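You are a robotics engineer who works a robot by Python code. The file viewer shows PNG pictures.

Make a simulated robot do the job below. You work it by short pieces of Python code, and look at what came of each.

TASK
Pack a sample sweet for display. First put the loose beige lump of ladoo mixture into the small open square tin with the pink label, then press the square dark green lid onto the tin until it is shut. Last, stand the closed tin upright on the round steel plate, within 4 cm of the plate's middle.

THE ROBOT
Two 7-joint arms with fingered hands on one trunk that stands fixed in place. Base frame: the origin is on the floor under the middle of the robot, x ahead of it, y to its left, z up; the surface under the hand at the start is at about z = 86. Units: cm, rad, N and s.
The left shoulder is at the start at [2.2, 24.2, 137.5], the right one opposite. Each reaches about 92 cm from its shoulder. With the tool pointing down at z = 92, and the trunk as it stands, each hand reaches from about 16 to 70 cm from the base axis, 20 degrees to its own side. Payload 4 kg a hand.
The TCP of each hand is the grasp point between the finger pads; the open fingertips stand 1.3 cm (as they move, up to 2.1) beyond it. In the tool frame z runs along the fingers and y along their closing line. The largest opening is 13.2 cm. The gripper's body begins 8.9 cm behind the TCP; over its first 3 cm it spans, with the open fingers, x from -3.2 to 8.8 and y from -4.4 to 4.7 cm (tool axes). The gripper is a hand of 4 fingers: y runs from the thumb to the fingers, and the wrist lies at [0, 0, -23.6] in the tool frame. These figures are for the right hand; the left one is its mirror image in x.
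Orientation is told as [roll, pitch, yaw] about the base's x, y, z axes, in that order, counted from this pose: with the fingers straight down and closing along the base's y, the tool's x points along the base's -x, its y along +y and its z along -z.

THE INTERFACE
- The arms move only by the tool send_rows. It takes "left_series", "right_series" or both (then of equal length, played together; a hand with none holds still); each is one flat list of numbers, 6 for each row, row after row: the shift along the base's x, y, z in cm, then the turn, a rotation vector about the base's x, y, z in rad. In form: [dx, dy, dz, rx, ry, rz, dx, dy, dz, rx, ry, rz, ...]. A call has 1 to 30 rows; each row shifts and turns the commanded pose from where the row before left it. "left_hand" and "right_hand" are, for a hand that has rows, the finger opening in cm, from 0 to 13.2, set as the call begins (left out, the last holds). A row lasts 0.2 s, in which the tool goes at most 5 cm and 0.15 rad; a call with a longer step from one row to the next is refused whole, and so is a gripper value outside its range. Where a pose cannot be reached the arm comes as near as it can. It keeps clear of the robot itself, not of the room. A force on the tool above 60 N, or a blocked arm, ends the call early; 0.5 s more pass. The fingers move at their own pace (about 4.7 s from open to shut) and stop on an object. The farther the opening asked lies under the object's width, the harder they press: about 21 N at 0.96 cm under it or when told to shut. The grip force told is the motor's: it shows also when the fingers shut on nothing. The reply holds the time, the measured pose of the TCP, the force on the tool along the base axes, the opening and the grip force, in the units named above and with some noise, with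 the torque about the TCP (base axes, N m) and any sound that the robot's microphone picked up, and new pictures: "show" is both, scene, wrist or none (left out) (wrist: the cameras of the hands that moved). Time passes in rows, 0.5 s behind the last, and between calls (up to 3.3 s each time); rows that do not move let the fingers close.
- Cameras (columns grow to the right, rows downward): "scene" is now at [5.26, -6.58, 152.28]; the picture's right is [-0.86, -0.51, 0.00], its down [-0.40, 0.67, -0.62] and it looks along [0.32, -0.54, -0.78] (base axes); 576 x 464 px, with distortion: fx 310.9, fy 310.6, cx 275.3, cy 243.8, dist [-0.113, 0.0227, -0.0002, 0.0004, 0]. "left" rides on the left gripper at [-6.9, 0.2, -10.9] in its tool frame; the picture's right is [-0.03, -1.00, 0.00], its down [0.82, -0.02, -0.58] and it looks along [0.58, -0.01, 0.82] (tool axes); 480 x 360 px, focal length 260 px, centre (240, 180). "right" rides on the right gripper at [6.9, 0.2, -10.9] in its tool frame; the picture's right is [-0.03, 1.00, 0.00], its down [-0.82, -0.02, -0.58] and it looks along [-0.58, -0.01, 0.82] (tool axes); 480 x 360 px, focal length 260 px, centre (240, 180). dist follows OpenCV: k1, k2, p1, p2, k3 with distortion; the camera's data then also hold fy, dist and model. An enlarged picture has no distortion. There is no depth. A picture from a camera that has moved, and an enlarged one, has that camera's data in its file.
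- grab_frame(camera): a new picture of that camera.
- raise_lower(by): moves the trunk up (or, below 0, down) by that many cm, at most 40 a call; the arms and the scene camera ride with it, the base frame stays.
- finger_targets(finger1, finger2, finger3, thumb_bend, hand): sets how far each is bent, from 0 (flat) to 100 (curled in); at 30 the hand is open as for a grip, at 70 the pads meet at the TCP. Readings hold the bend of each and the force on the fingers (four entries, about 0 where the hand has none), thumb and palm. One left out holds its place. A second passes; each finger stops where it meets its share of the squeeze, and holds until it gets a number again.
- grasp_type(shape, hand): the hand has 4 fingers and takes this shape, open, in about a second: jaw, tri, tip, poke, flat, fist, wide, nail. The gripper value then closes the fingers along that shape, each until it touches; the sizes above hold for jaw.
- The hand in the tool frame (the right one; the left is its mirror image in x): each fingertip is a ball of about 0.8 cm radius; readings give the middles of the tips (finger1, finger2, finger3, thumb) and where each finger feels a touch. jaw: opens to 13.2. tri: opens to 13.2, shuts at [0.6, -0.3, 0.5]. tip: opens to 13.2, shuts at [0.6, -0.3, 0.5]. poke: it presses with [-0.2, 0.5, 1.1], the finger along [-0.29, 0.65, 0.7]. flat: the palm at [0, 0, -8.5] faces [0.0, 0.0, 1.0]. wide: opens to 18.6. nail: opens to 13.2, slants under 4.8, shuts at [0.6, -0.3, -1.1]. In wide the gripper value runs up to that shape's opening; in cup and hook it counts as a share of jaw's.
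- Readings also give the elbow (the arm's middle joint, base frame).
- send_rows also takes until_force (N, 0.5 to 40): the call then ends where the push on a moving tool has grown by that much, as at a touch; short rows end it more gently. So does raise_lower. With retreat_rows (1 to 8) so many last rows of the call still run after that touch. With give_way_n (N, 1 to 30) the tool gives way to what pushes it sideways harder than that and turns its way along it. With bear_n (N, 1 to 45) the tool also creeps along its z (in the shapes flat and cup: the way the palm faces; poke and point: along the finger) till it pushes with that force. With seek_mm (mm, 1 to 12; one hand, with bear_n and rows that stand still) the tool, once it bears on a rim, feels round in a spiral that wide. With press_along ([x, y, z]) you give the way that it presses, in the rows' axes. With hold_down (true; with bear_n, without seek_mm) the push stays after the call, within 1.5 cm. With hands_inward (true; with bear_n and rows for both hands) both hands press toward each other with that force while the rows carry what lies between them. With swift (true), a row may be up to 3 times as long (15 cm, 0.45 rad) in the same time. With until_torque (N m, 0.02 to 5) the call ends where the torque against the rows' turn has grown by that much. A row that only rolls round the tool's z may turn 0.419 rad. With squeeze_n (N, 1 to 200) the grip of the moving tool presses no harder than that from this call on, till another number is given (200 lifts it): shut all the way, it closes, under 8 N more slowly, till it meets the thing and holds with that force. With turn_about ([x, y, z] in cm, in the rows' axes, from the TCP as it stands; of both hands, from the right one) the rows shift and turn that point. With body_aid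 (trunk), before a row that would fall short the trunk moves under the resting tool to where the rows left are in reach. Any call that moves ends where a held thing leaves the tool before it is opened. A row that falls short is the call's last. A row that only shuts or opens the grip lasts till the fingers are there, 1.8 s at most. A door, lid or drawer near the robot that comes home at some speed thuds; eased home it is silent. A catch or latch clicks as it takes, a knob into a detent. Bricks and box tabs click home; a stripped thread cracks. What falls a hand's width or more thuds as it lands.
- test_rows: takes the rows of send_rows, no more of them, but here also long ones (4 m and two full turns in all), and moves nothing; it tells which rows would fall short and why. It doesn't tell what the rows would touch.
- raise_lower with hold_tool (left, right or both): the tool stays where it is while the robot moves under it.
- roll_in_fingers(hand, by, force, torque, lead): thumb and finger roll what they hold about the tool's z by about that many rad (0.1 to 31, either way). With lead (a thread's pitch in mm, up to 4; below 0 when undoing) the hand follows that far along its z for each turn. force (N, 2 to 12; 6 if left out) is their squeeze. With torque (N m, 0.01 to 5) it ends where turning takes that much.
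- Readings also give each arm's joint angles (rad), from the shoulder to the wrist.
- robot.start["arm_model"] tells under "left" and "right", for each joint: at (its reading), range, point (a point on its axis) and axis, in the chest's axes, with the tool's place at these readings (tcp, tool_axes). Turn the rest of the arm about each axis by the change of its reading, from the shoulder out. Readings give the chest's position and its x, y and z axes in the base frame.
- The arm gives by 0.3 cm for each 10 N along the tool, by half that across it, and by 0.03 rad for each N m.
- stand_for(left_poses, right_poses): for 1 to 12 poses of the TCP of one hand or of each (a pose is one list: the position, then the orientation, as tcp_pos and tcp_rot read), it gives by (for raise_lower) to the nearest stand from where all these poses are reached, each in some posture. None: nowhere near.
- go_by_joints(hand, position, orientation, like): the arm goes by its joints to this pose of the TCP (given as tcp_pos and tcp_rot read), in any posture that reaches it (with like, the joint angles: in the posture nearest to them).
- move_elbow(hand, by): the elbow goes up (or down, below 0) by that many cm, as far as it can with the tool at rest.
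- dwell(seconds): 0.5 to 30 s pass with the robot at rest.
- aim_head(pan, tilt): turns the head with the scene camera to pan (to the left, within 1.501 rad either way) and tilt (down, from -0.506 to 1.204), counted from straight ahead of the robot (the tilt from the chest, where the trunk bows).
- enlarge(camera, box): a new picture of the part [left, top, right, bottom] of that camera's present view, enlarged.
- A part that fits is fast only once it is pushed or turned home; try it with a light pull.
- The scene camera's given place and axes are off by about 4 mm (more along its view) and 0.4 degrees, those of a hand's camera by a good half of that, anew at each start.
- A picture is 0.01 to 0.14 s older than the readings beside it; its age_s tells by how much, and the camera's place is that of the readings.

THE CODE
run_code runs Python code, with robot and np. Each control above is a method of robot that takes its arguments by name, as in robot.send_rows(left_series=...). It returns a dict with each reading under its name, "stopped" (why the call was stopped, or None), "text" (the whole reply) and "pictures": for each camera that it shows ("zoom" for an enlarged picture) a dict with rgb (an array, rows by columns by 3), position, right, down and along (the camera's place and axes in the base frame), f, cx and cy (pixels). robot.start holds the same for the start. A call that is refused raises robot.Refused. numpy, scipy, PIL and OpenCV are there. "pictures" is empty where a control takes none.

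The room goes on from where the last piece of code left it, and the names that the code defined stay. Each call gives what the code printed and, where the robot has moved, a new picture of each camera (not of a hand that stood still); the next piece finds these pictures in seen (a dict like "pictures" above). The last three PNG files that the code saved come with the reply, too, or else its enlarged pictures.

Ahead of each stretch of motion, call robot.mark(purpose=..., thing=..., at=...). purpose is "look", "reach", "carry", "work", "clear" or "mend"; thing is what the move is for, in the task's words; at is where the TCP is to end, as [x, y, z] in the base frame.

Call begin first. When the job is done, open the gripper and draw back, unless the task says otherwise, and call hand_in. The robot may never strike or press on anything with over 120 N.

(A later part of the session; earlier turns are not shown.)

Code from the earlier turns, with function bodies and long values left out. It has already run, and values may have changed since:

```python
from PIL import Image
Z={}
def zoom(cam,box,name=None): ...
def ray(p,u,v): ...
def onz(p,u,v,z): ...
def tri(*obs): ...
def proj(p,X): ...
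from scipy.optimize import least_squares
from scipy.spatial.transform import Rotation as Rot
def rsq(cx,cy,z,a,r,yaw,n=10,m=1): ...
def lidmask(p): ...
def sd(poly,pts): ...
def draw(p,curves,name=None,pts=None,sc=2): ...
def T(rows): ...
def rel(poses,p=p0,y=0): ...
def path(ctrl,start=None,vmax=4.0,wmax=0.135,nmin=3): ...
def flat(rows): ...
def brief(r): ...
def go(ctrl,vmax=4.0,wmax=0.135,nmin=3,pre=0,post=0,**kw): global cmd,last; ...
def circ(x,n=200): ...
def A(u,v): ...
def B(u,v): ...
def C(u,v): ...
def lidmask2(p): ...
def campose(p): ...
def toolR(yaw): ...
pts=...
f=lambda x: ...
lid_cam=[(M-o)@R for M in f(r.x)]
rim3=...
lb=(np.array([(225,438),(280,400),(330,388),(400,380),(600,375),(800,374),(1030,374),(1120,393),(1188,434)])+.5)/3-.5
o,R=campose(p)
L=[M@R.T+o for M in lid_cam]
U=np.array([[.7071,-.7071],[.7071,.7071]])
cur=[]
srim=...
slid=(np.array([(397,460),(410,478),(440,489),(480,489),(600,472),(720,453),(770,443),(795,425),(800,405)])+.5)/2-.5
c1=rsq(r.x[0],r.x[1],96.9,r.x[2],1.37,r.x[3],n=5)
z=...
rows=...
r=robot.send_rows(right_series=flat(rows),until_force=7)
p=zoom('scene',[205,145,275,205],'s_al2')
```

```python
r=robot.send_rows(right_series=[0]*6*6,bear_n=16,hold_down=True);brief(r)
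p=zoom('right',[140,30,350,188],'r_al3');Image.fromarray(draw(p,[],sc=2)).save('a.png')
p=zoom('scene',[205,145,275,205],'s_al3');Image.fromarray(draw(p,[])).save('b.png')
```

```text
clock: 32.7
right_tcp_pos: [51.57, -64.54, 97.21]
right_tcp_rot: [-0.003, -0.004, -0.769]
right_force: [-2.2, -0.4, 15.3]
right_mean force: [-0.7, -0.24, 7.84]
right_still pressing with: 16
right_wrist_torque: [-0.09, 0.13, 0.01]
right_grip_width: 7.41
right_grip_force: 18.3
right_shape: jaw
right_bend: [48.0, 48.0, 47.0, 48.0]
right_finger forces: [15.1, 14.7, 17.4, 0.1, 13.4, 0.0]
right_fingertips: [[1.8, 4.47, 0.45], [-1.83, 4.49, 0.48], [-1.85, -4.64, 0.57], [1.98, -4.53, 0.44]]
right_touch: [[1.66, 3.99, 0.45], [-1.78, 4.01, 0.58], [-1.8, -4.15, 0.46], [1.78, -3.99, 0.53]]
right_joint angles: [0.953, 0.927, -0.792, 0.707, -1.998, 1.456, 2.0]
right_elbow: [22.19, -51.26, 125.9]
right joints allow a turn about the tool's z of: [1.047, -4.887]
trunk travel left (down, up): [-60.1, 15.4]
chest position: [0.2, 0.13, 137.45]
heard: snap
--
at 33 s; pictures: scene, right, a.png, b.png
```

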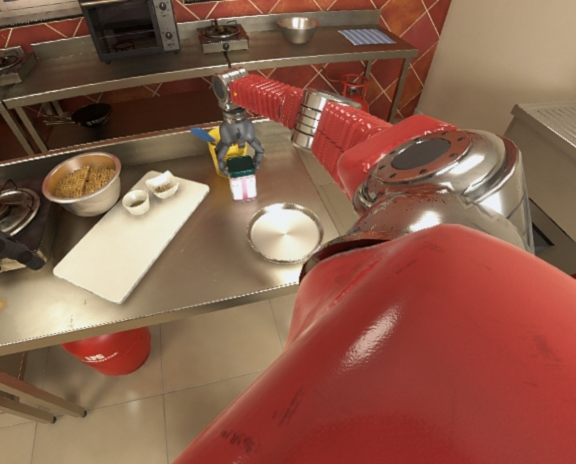

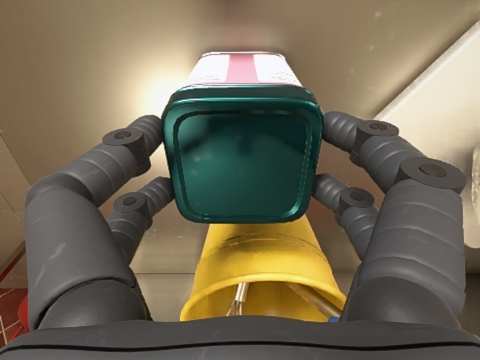

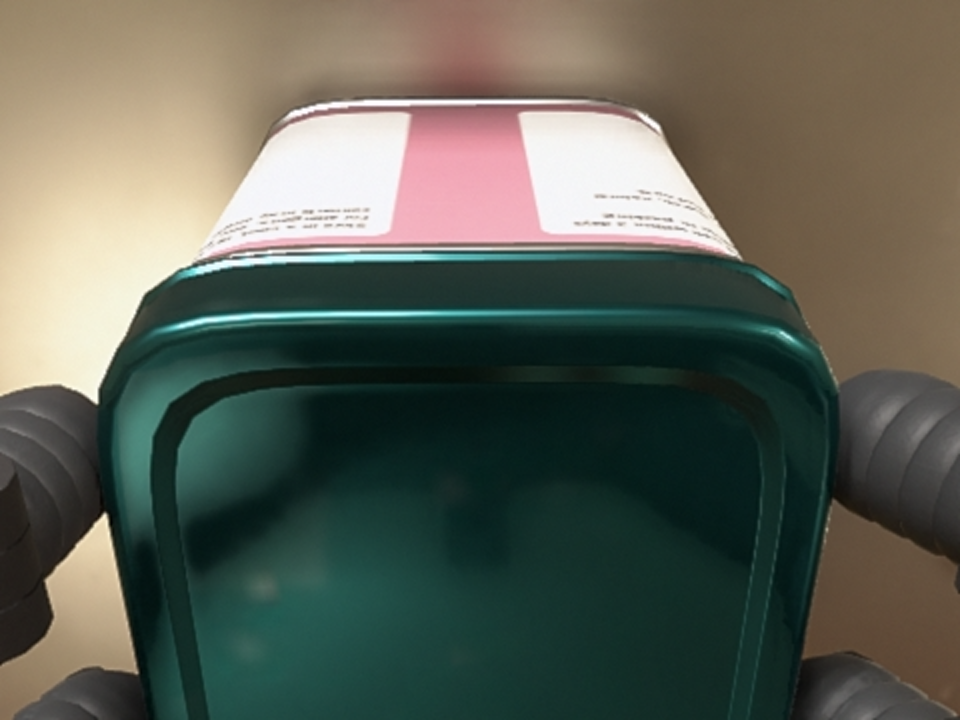

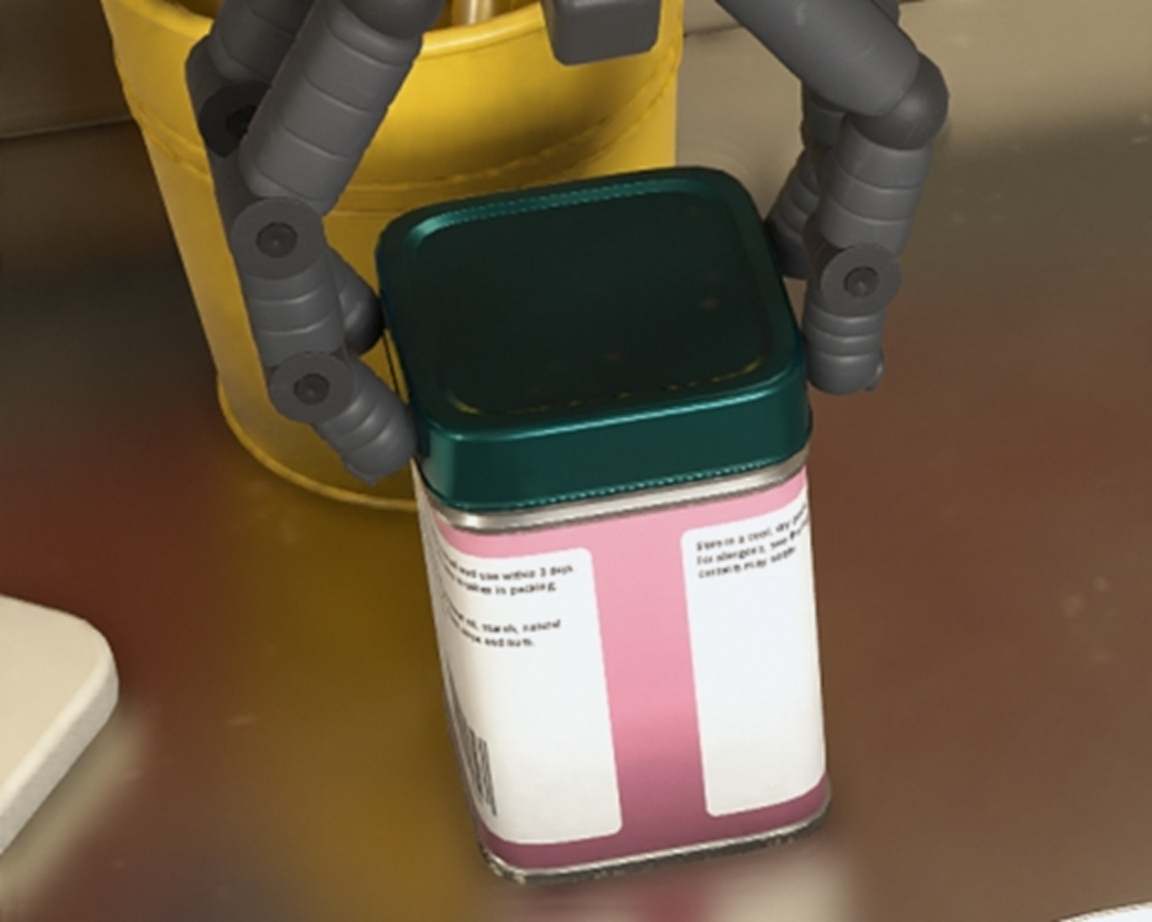

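```python
r=robot.send_rows(right_series=[0]*6*4,bear_n=26,hold_down=True);brief(r)
p=zoom('right',[140,30,350,188],'r_al4');Image.fromarray(draw(p,[],sc=2)).save('a.png')
p=zoom('scene',[205,145,275,205],'s_al4');Image.fromarray(draw(p,[])).save('b.png')
# plate rim
a_=np.array([(37,30),(52,110),(100,195),(170,248),(245,266),(330,243),(390,180),(417,100),(419,40)],float);b_=np.array([(83,230),(110,150),(190,90),(285,71),(390,93),(470,155),(498,230),(480,300),(400,372),(300,388),(190,368),(110,305)],float)
q=least_squares(lambda x:np.r_[sd(proj(Z['r_plate'],circ(x)),a_),sd(proj(Z['s_plate'],circ(x)),b_)],[31.6,-56.3,88,9.5],diff_step=1e-3);print('plate',q.x,q.fun)
```

```text
clock: 33.7
right_tcp_pos: [51.59, -64.59, 97.21]
right_tcp_rot: [-0.001, -0.007, -0.767]
right_force: [-2.2, 2.3, 24.3]
right_mean force: [-2.0, 1.11, 22.4]
right_still pressing with: 26
right_wrist_torque: [-0.12, 0.21, 0.03]
right_grip_width: 7.41
right_grip_force: 18.2
right_shape: jaw
right_bend: [48.0, 48.0, 47.0, 48.0]
right_finger forces: [15.8, 15.1, 17.8, 0.0, 13.2, 0.1]
right_fingertips: [[1.79, 4.38, 0.51], [-1.78, 4.32, 0.51], [-1.8, -4.68, 0.51], [1.9, -4.49, 0.52]]
right_touch: [[1.65, 3.9, 0.45], [-1.81, 3.88, 0.54], [-1.87, -4.18, 0.46], [1.8, -4.13, 0.51]]
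right_joint angles: [0.955, 0.923, -0.792, 0.698, -2.0, 1.45, 1.997]
right_elbow: [22.36, -51.01, 125.98]
right joints allow a turn about the tool's z of: [1.047, -4.887]
trunk travel left (down, up): [-60.1, 15.4]
chest position: [0.06, 0.13, 137.47]
--
plate [ 31.592 -56.392  87.739  10.676] [ 3.862  1.014 -2.463 -2.807 -3.004 -2.894 -1.538 -0.391 -0.225  3.42
  2.666  0.37  -1.27  -0.44   0.804  0.543 -0.466 -4.565  1.241  0.828
  3.247]
at 34 s; pictures: scene, a.png, b.png
```

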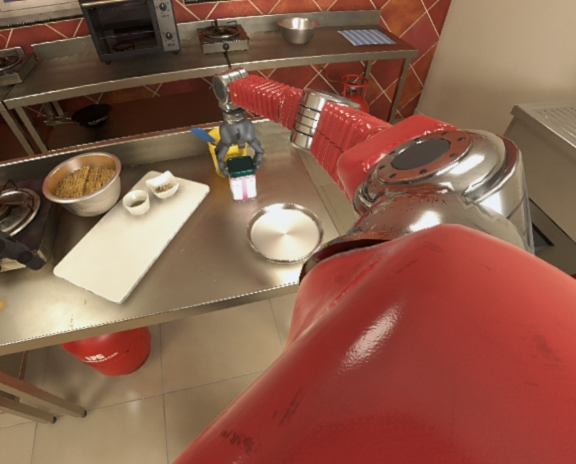

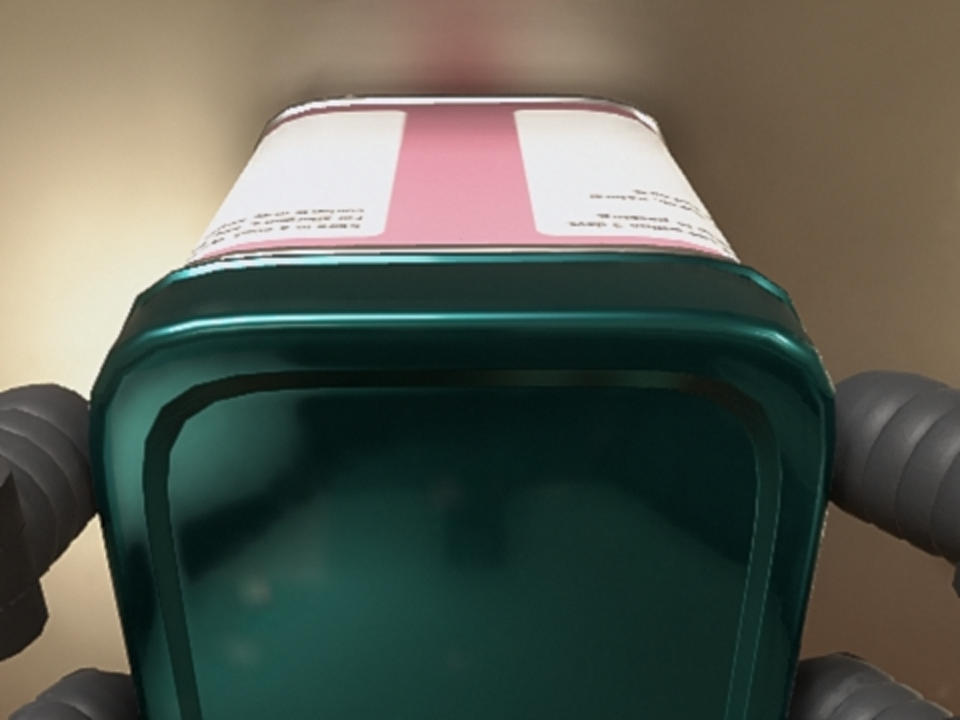

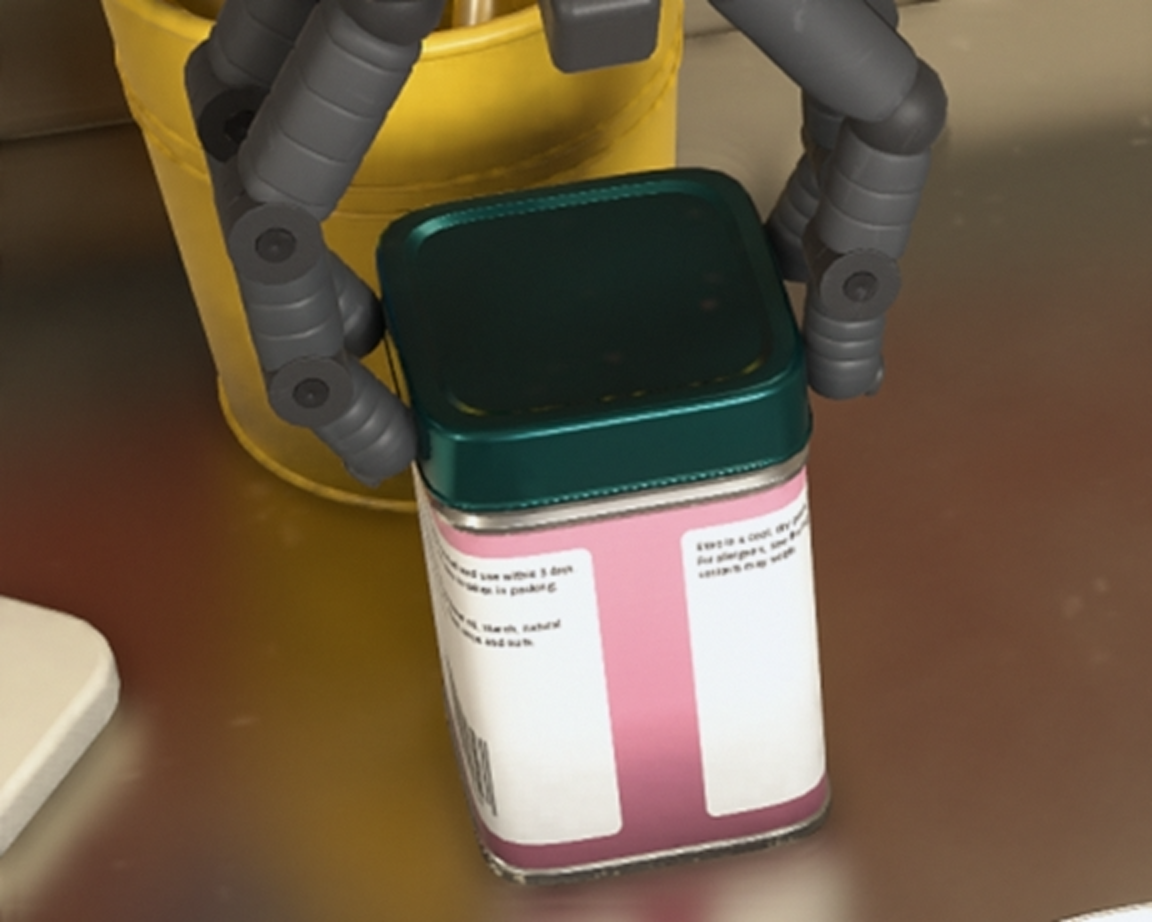

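```python
robot.mark(purpose='work',thing='square dark green lid',at=[51.55,-64.66,98.3])
r=robot.send_rows(right_series=flat([[0,0,d,0,0,0] for d in (0.3,0.4,0.4,0.4,0.3)]));brief(r)
p=zoom('right',[140,30,350,188],'r_al5');Image.fromarray(draw(p,[],sc=2)).save('a.png')
p=zoom('scene',[205,145,275,205],'s_al5');Image.fromarray(draw(p,[])).save('b.png')
```

```text
clock: 35.1
right_tcp_pos: [51.51, -64.71, 97.49]
right_tcp_rot: [-0.003, 0.0, -0.77]
right_force: [-0.3, -0.1, -3.2]
right_wrist_torque: [-0.01, -0.01, 0.0]
right_grip_width: 7.51
right_grip_force: 17.8
right_shape: jaw
right_bend: [48.0, 48.0, 46.0, 47.0]
right_finger forces: [14.7, 14.8, 17.8, 0.1, 11.5, 0.0]
right_fingertips: [[1.79, 4.38, 0.51], [-1.78, 4.32, 0.51], [-1.8, -4.68, 0.51], [1.9, -4.49, 0.52]]
right_touch: [[1.72, 3.84, 0.49], [-1.78, 3.92, 0.56], [-1.79, -4.23, 0.52], [1.83, -4.09, 0.45]]
right_joint angles: [0.951, 0.939, -0.792, 0.73, -1.991, 1.468, 2.011]
right_elbow: [21.83, -51.37, 126.18]
right joints allow a turn about the tool's z of: [1.047, -5.061]
trunk travel left (down, up): [-60.1, 15.4]
chest position: [0.34, -0.07, 137.49]
--
at 35 s; pictures: scene, right, a.png, b.png
```

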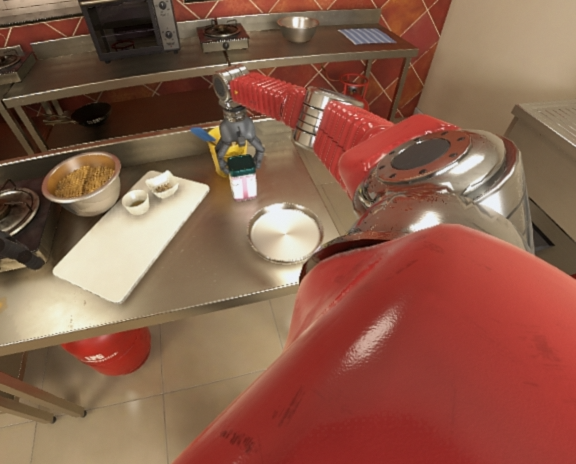

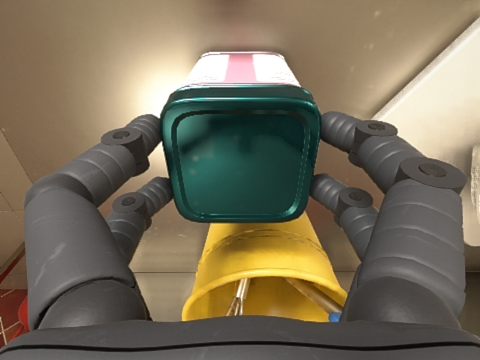

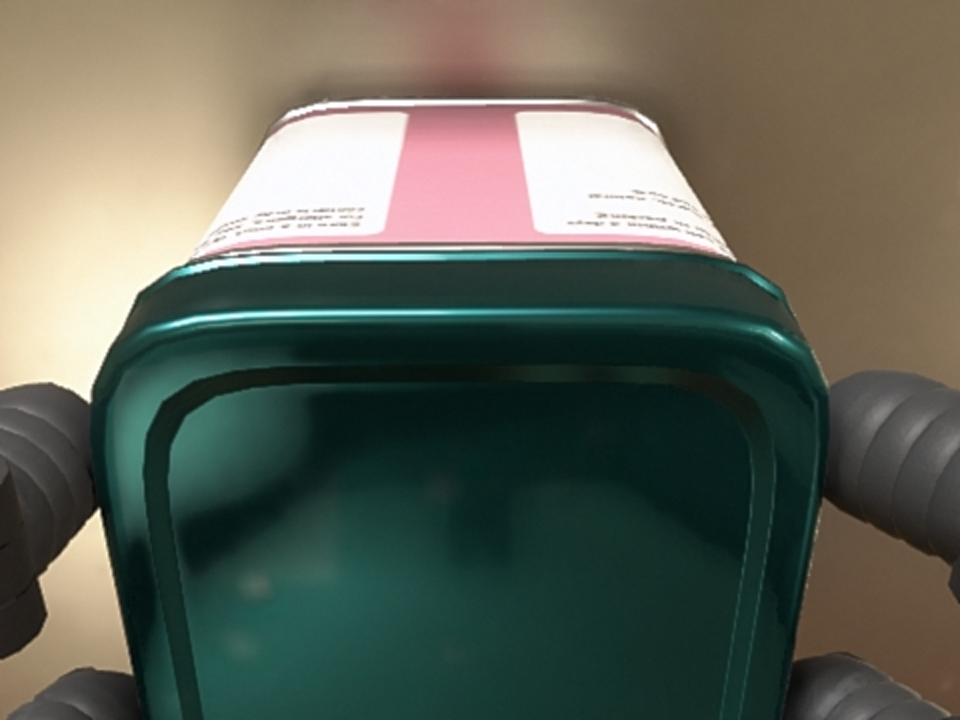

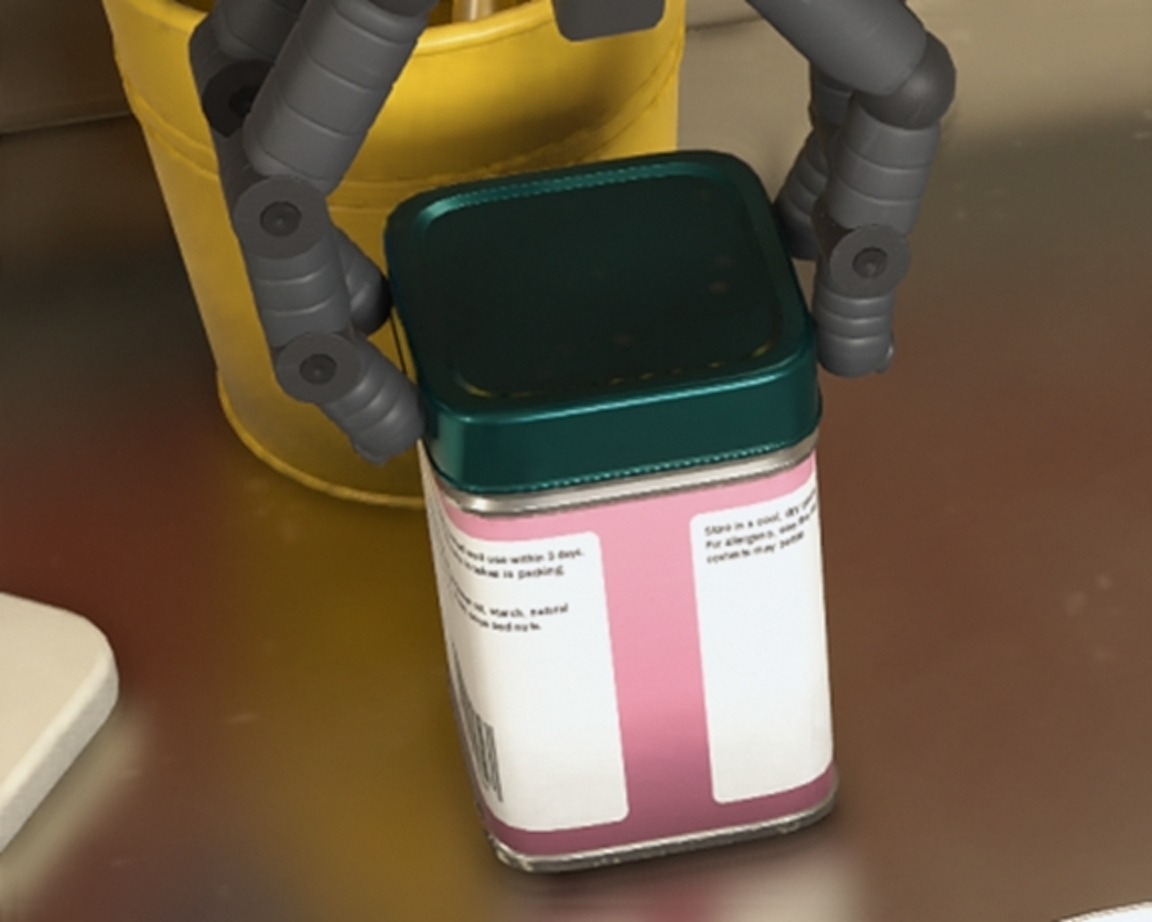

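```python
cmd=np.array([51.53,-64.68,97.55,-0.767])
ctrl=[[51.2,-64.5,101.8,-0.767],[41,-60.3,102,-0.767],[31.75,-56.3,101.8,-0.767],[31.75,-56.3,98.5,-0.767]]
rows,Q=path(ctrl,vmax=2.4);t=T(rows)
if 'every row' in t['text']:
    robot.mark(purpose='carry',thing='closed tin',at=[31.75,-56.3,97.4])
    r=go(ctrl,vmax=2.4)
    if not r['stopped']:
        r=robot.send_rows(right_series=flat([[0,0,-0.25,0,0,0]]*8),until_force=5);brief(r)
p=zoom('scene',[235,165,345,275],'s_set');Image.fromarray(draw(p,[])).save('b.png')
```

```text
every row is in reach
right fingertips at the last pose, as now bent (base frame): [[33.5, -51.8, 98.1], [36.1, -54.3, 98.1], [29.8, -60.8, 98.1], [27.2, -58.2, 98.1]]
clock: 38.0
right_tcp_pos: [31.75, -56.37, 98.66]
right_tcp_rot: [-0.001, 0.0, -0.77]
right_force: [0.9, 0.0, -1.8]
right_wrist_torque: [0.02, 0.02, -0.02]
right_grip_width: 7.51
right_grip_force: 18.1
right_shape: jaw
right_bend: [48.0, 48.0, 46.0, 47.0]
right_finger forces: [14.6, 14.5, 17.5, 0.1, 11.4, 0.0]
right_fingertips: [[1.79, 4.38, 0.51], [-1.78, 4.32, 0.51], [-1.8, -4.68, 0.51], [1.9, -4.49, 0.52]]
right_touch: [[1.7, 3.9, 0.47], [-1.8, 3.84, 0.48], [-1.82, -4.22, 0.54], [1.86, -4.04, 0.48]]
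right_joint angles: [0.349, 1.667, -0.871, 1.845, -1.63, 1.038, 2.574]
right_elbow: [3.7, -59.72, 139.19]
right joints allow a turn about the tool's z of: [0.349, -5.411]
trunk travel left (down, up): [-60.1, 15.4]
chest position: [0.31, -0.07, 137.49]
--
clock: 39.8
right_tcp_pos: [31.89, -56.22, 97.75]
right_tcp_rot: [-0.003, 0.0, -0.77]
right_force: [-0.5, -0.3, -0.3]
right_wrist_torque: [-0.05, 0.02, -0.03]
right_grip_width: 7.51
right_grip_force: 18.3
right_shape: jaw
right_bend: [48.0, 48.0, 46.0, 47.0]
right_finger forces: [14.6, 14.6, 17.6, 0.0, 11.5, 0.0]
right_fingertips: [[1.79, 4.38, 0.51], [-1.78, 4.32, 0.51], [-1.8, -4.68, 0.51], [1.9, -4.49, 0.52]]
right_touch: [[1.69, 3.91, 0.5], [-1.77, 3.89, 0.53], [-1.83, -4.2, 0.48], [1.73, -4.12, 0.49]]
right_joint angles: [0.34, 1.648, -0.876, 1.833, -1.648, 1.031, 2.58]
right_elbow: [3.87, -59.66, 138.52]
right joints allow a turn about the tool's z of: [0.349, -5.585]
trunk travel left (down, up): [-60.1, 15.4]
chest position: [0.21, -0.12, 137.44]
stopped in row 6 (right hand): the force on the tool changed by as much as was asked; the commanded pose now lies on the row's line, as far along as the tool got
--
at 40 s; pictures: scene, right, b.png
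```

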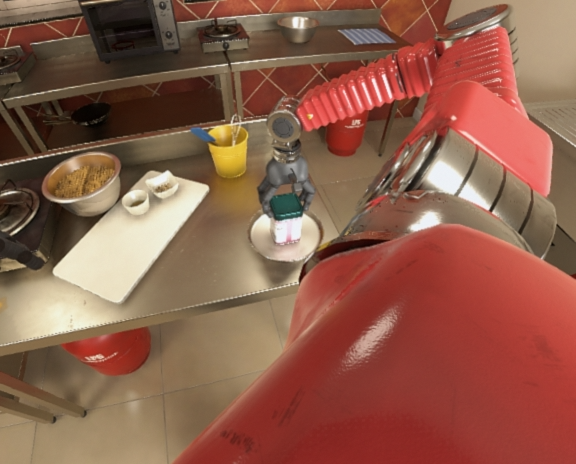

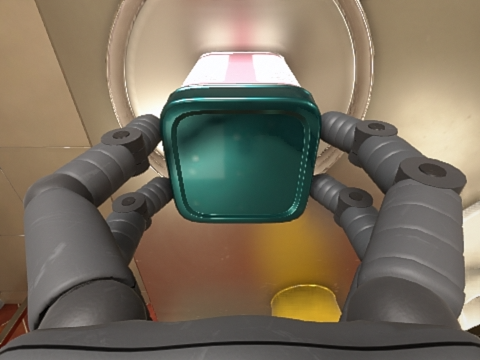

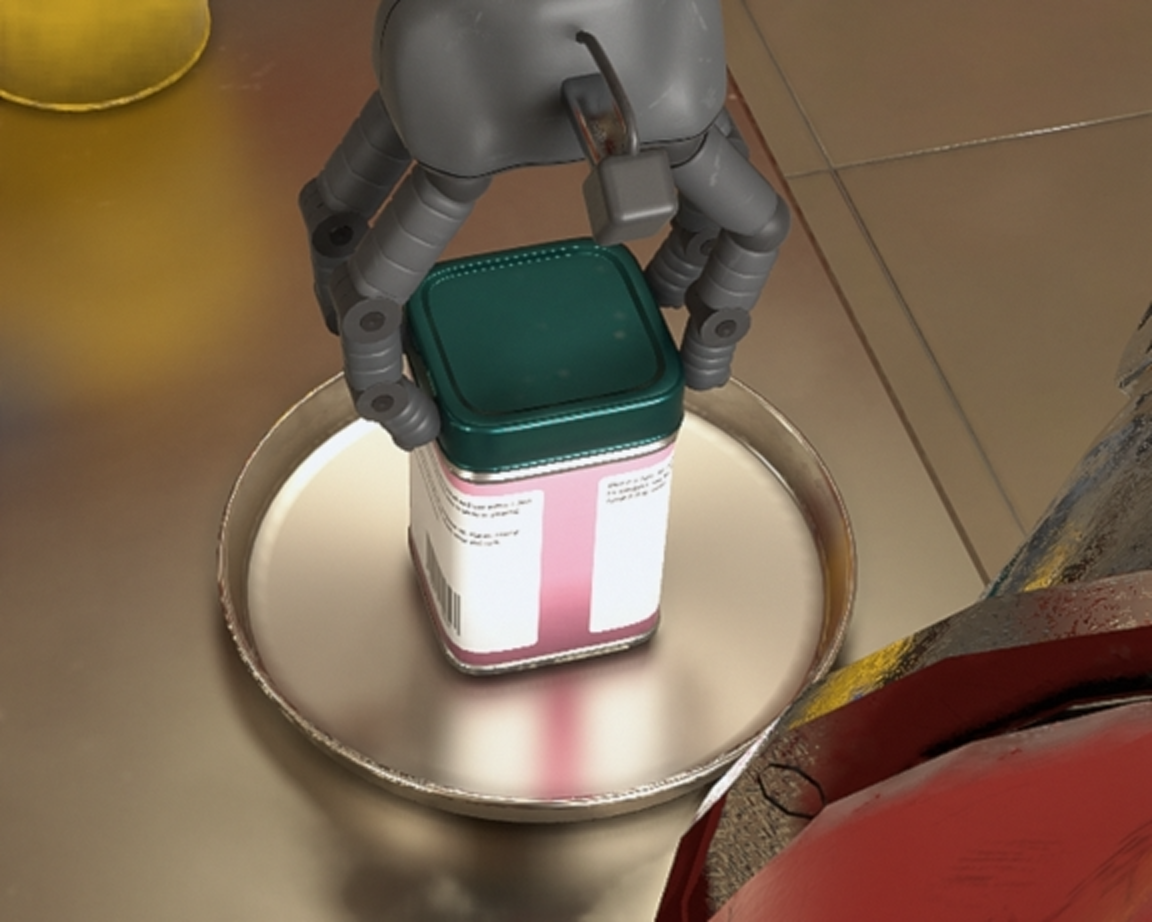

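```python
cmd=np.array([31.8,-56.27,97.7,-0.768])
robot.mark(purpose='clear',thing='closed tin',at=[31.8,-56.27,114])
r=go([[31.8,-56.27,114,-0.768]],vmax=3.0,pre=4,right_hand=12.0)
p=zoom('scene',[235,175,340,275],'s_end')
Image.fromarray(draw(p,[])).save('b.png')
p=zoom('right',[140,0,340,150],'r_end');c=lidmask2(p)
q=least_squares(lambda x:sd(proj(p,np.vstack([rsq(x[0],x[1],x[2]-1.55,7.5,1.4,x[3]),rsq(x[0],x[1],x[2],7.33,1.4,x[3])])),c),[31.8,-56.3,97.7,0.785],diff_step=1e-4,loss='soft_l1');print(q.x,np.linalg.norm(q.x[:2]-[31.6,-56.35]))
Image.fromarray(draw(p,[circ([31.6,-56.39,87.74,10.68])])).save('a.png')
```

```text
clock: 44.3
right_tcp_pos: [31.85, -56.21, 114.0]
right_tcp_rot: [-0.002, -0.002, -0.767]
right_force: [0.6, 0.0, 0.6]
right_wrist_torque: [0.01, -0.02, 0.0]
right_grip_width: 12.02
right_grip_force: 0.0
right_shape: jaw
right_bend: [33.0, 34.0, 33.0, 34.0]
right_finger forces: [0.1, 0.1, 0.1, 0.0, 0.0, 0.1]
right_fingertips: [[1.85, 6.77, 0.5], [-1.81, 6.73, 0.5], [-1.8, -6.85, 0.65], [1.82, -6.85, 0.58]]
right_joint angles: [0.466, 1.885, -0.695, 1.943, -1.379, 1.276, 2.508]
right_elbow: [0.18, -58.52, 146.8]
right joints allow a turn about the tool's z of: [0.524, -5.411]
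trunk travel left (down, up): [-60.1, 15.4]
chest position: [0.21, -0.14, 137.45]
--
[ 31.787 -56.323  97.961   0.777] 0.1886255745599075
at 44 s; pictures: scene, right, b.png, a.png
```

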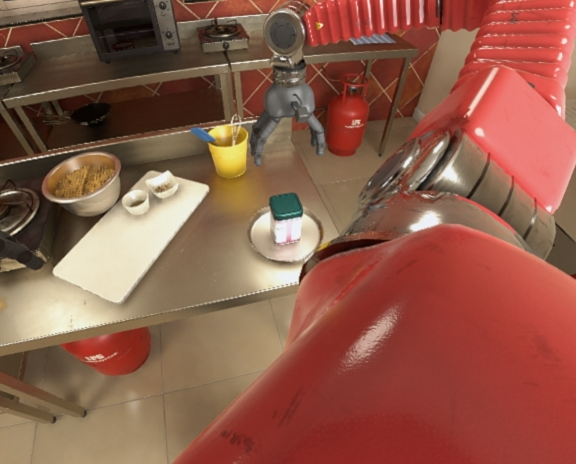

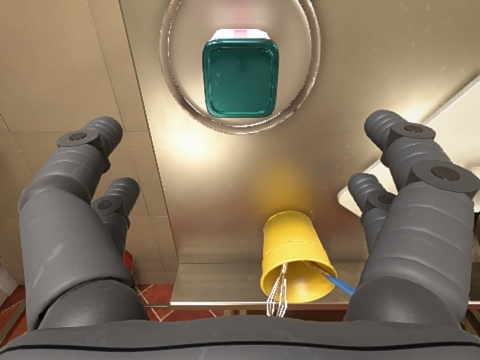

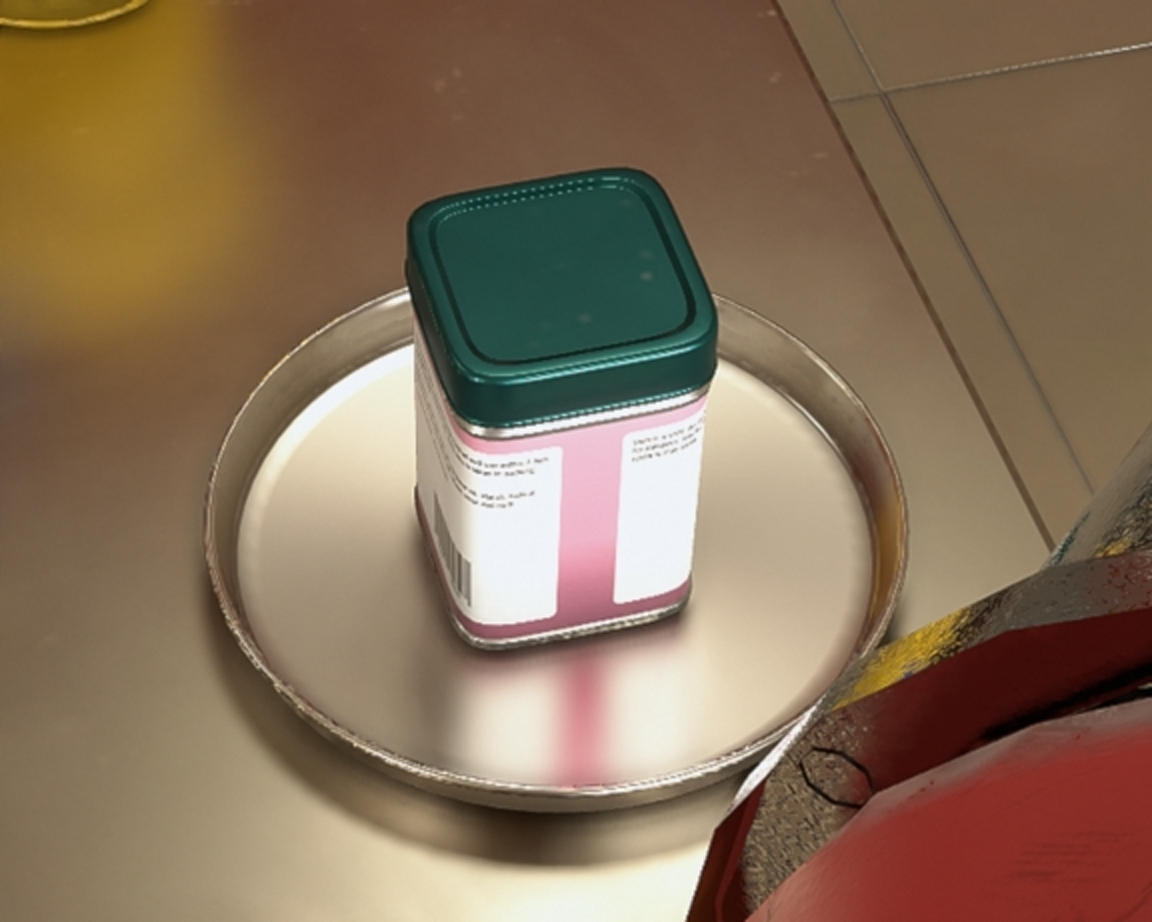

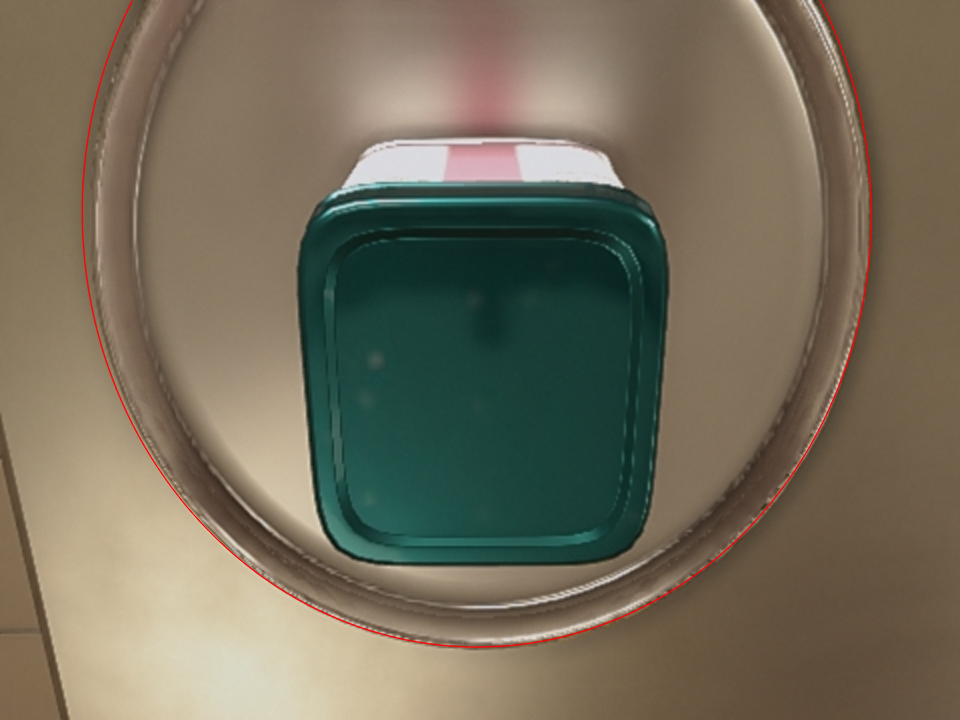

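Request:
hand_in()

```text
Handed in.
```

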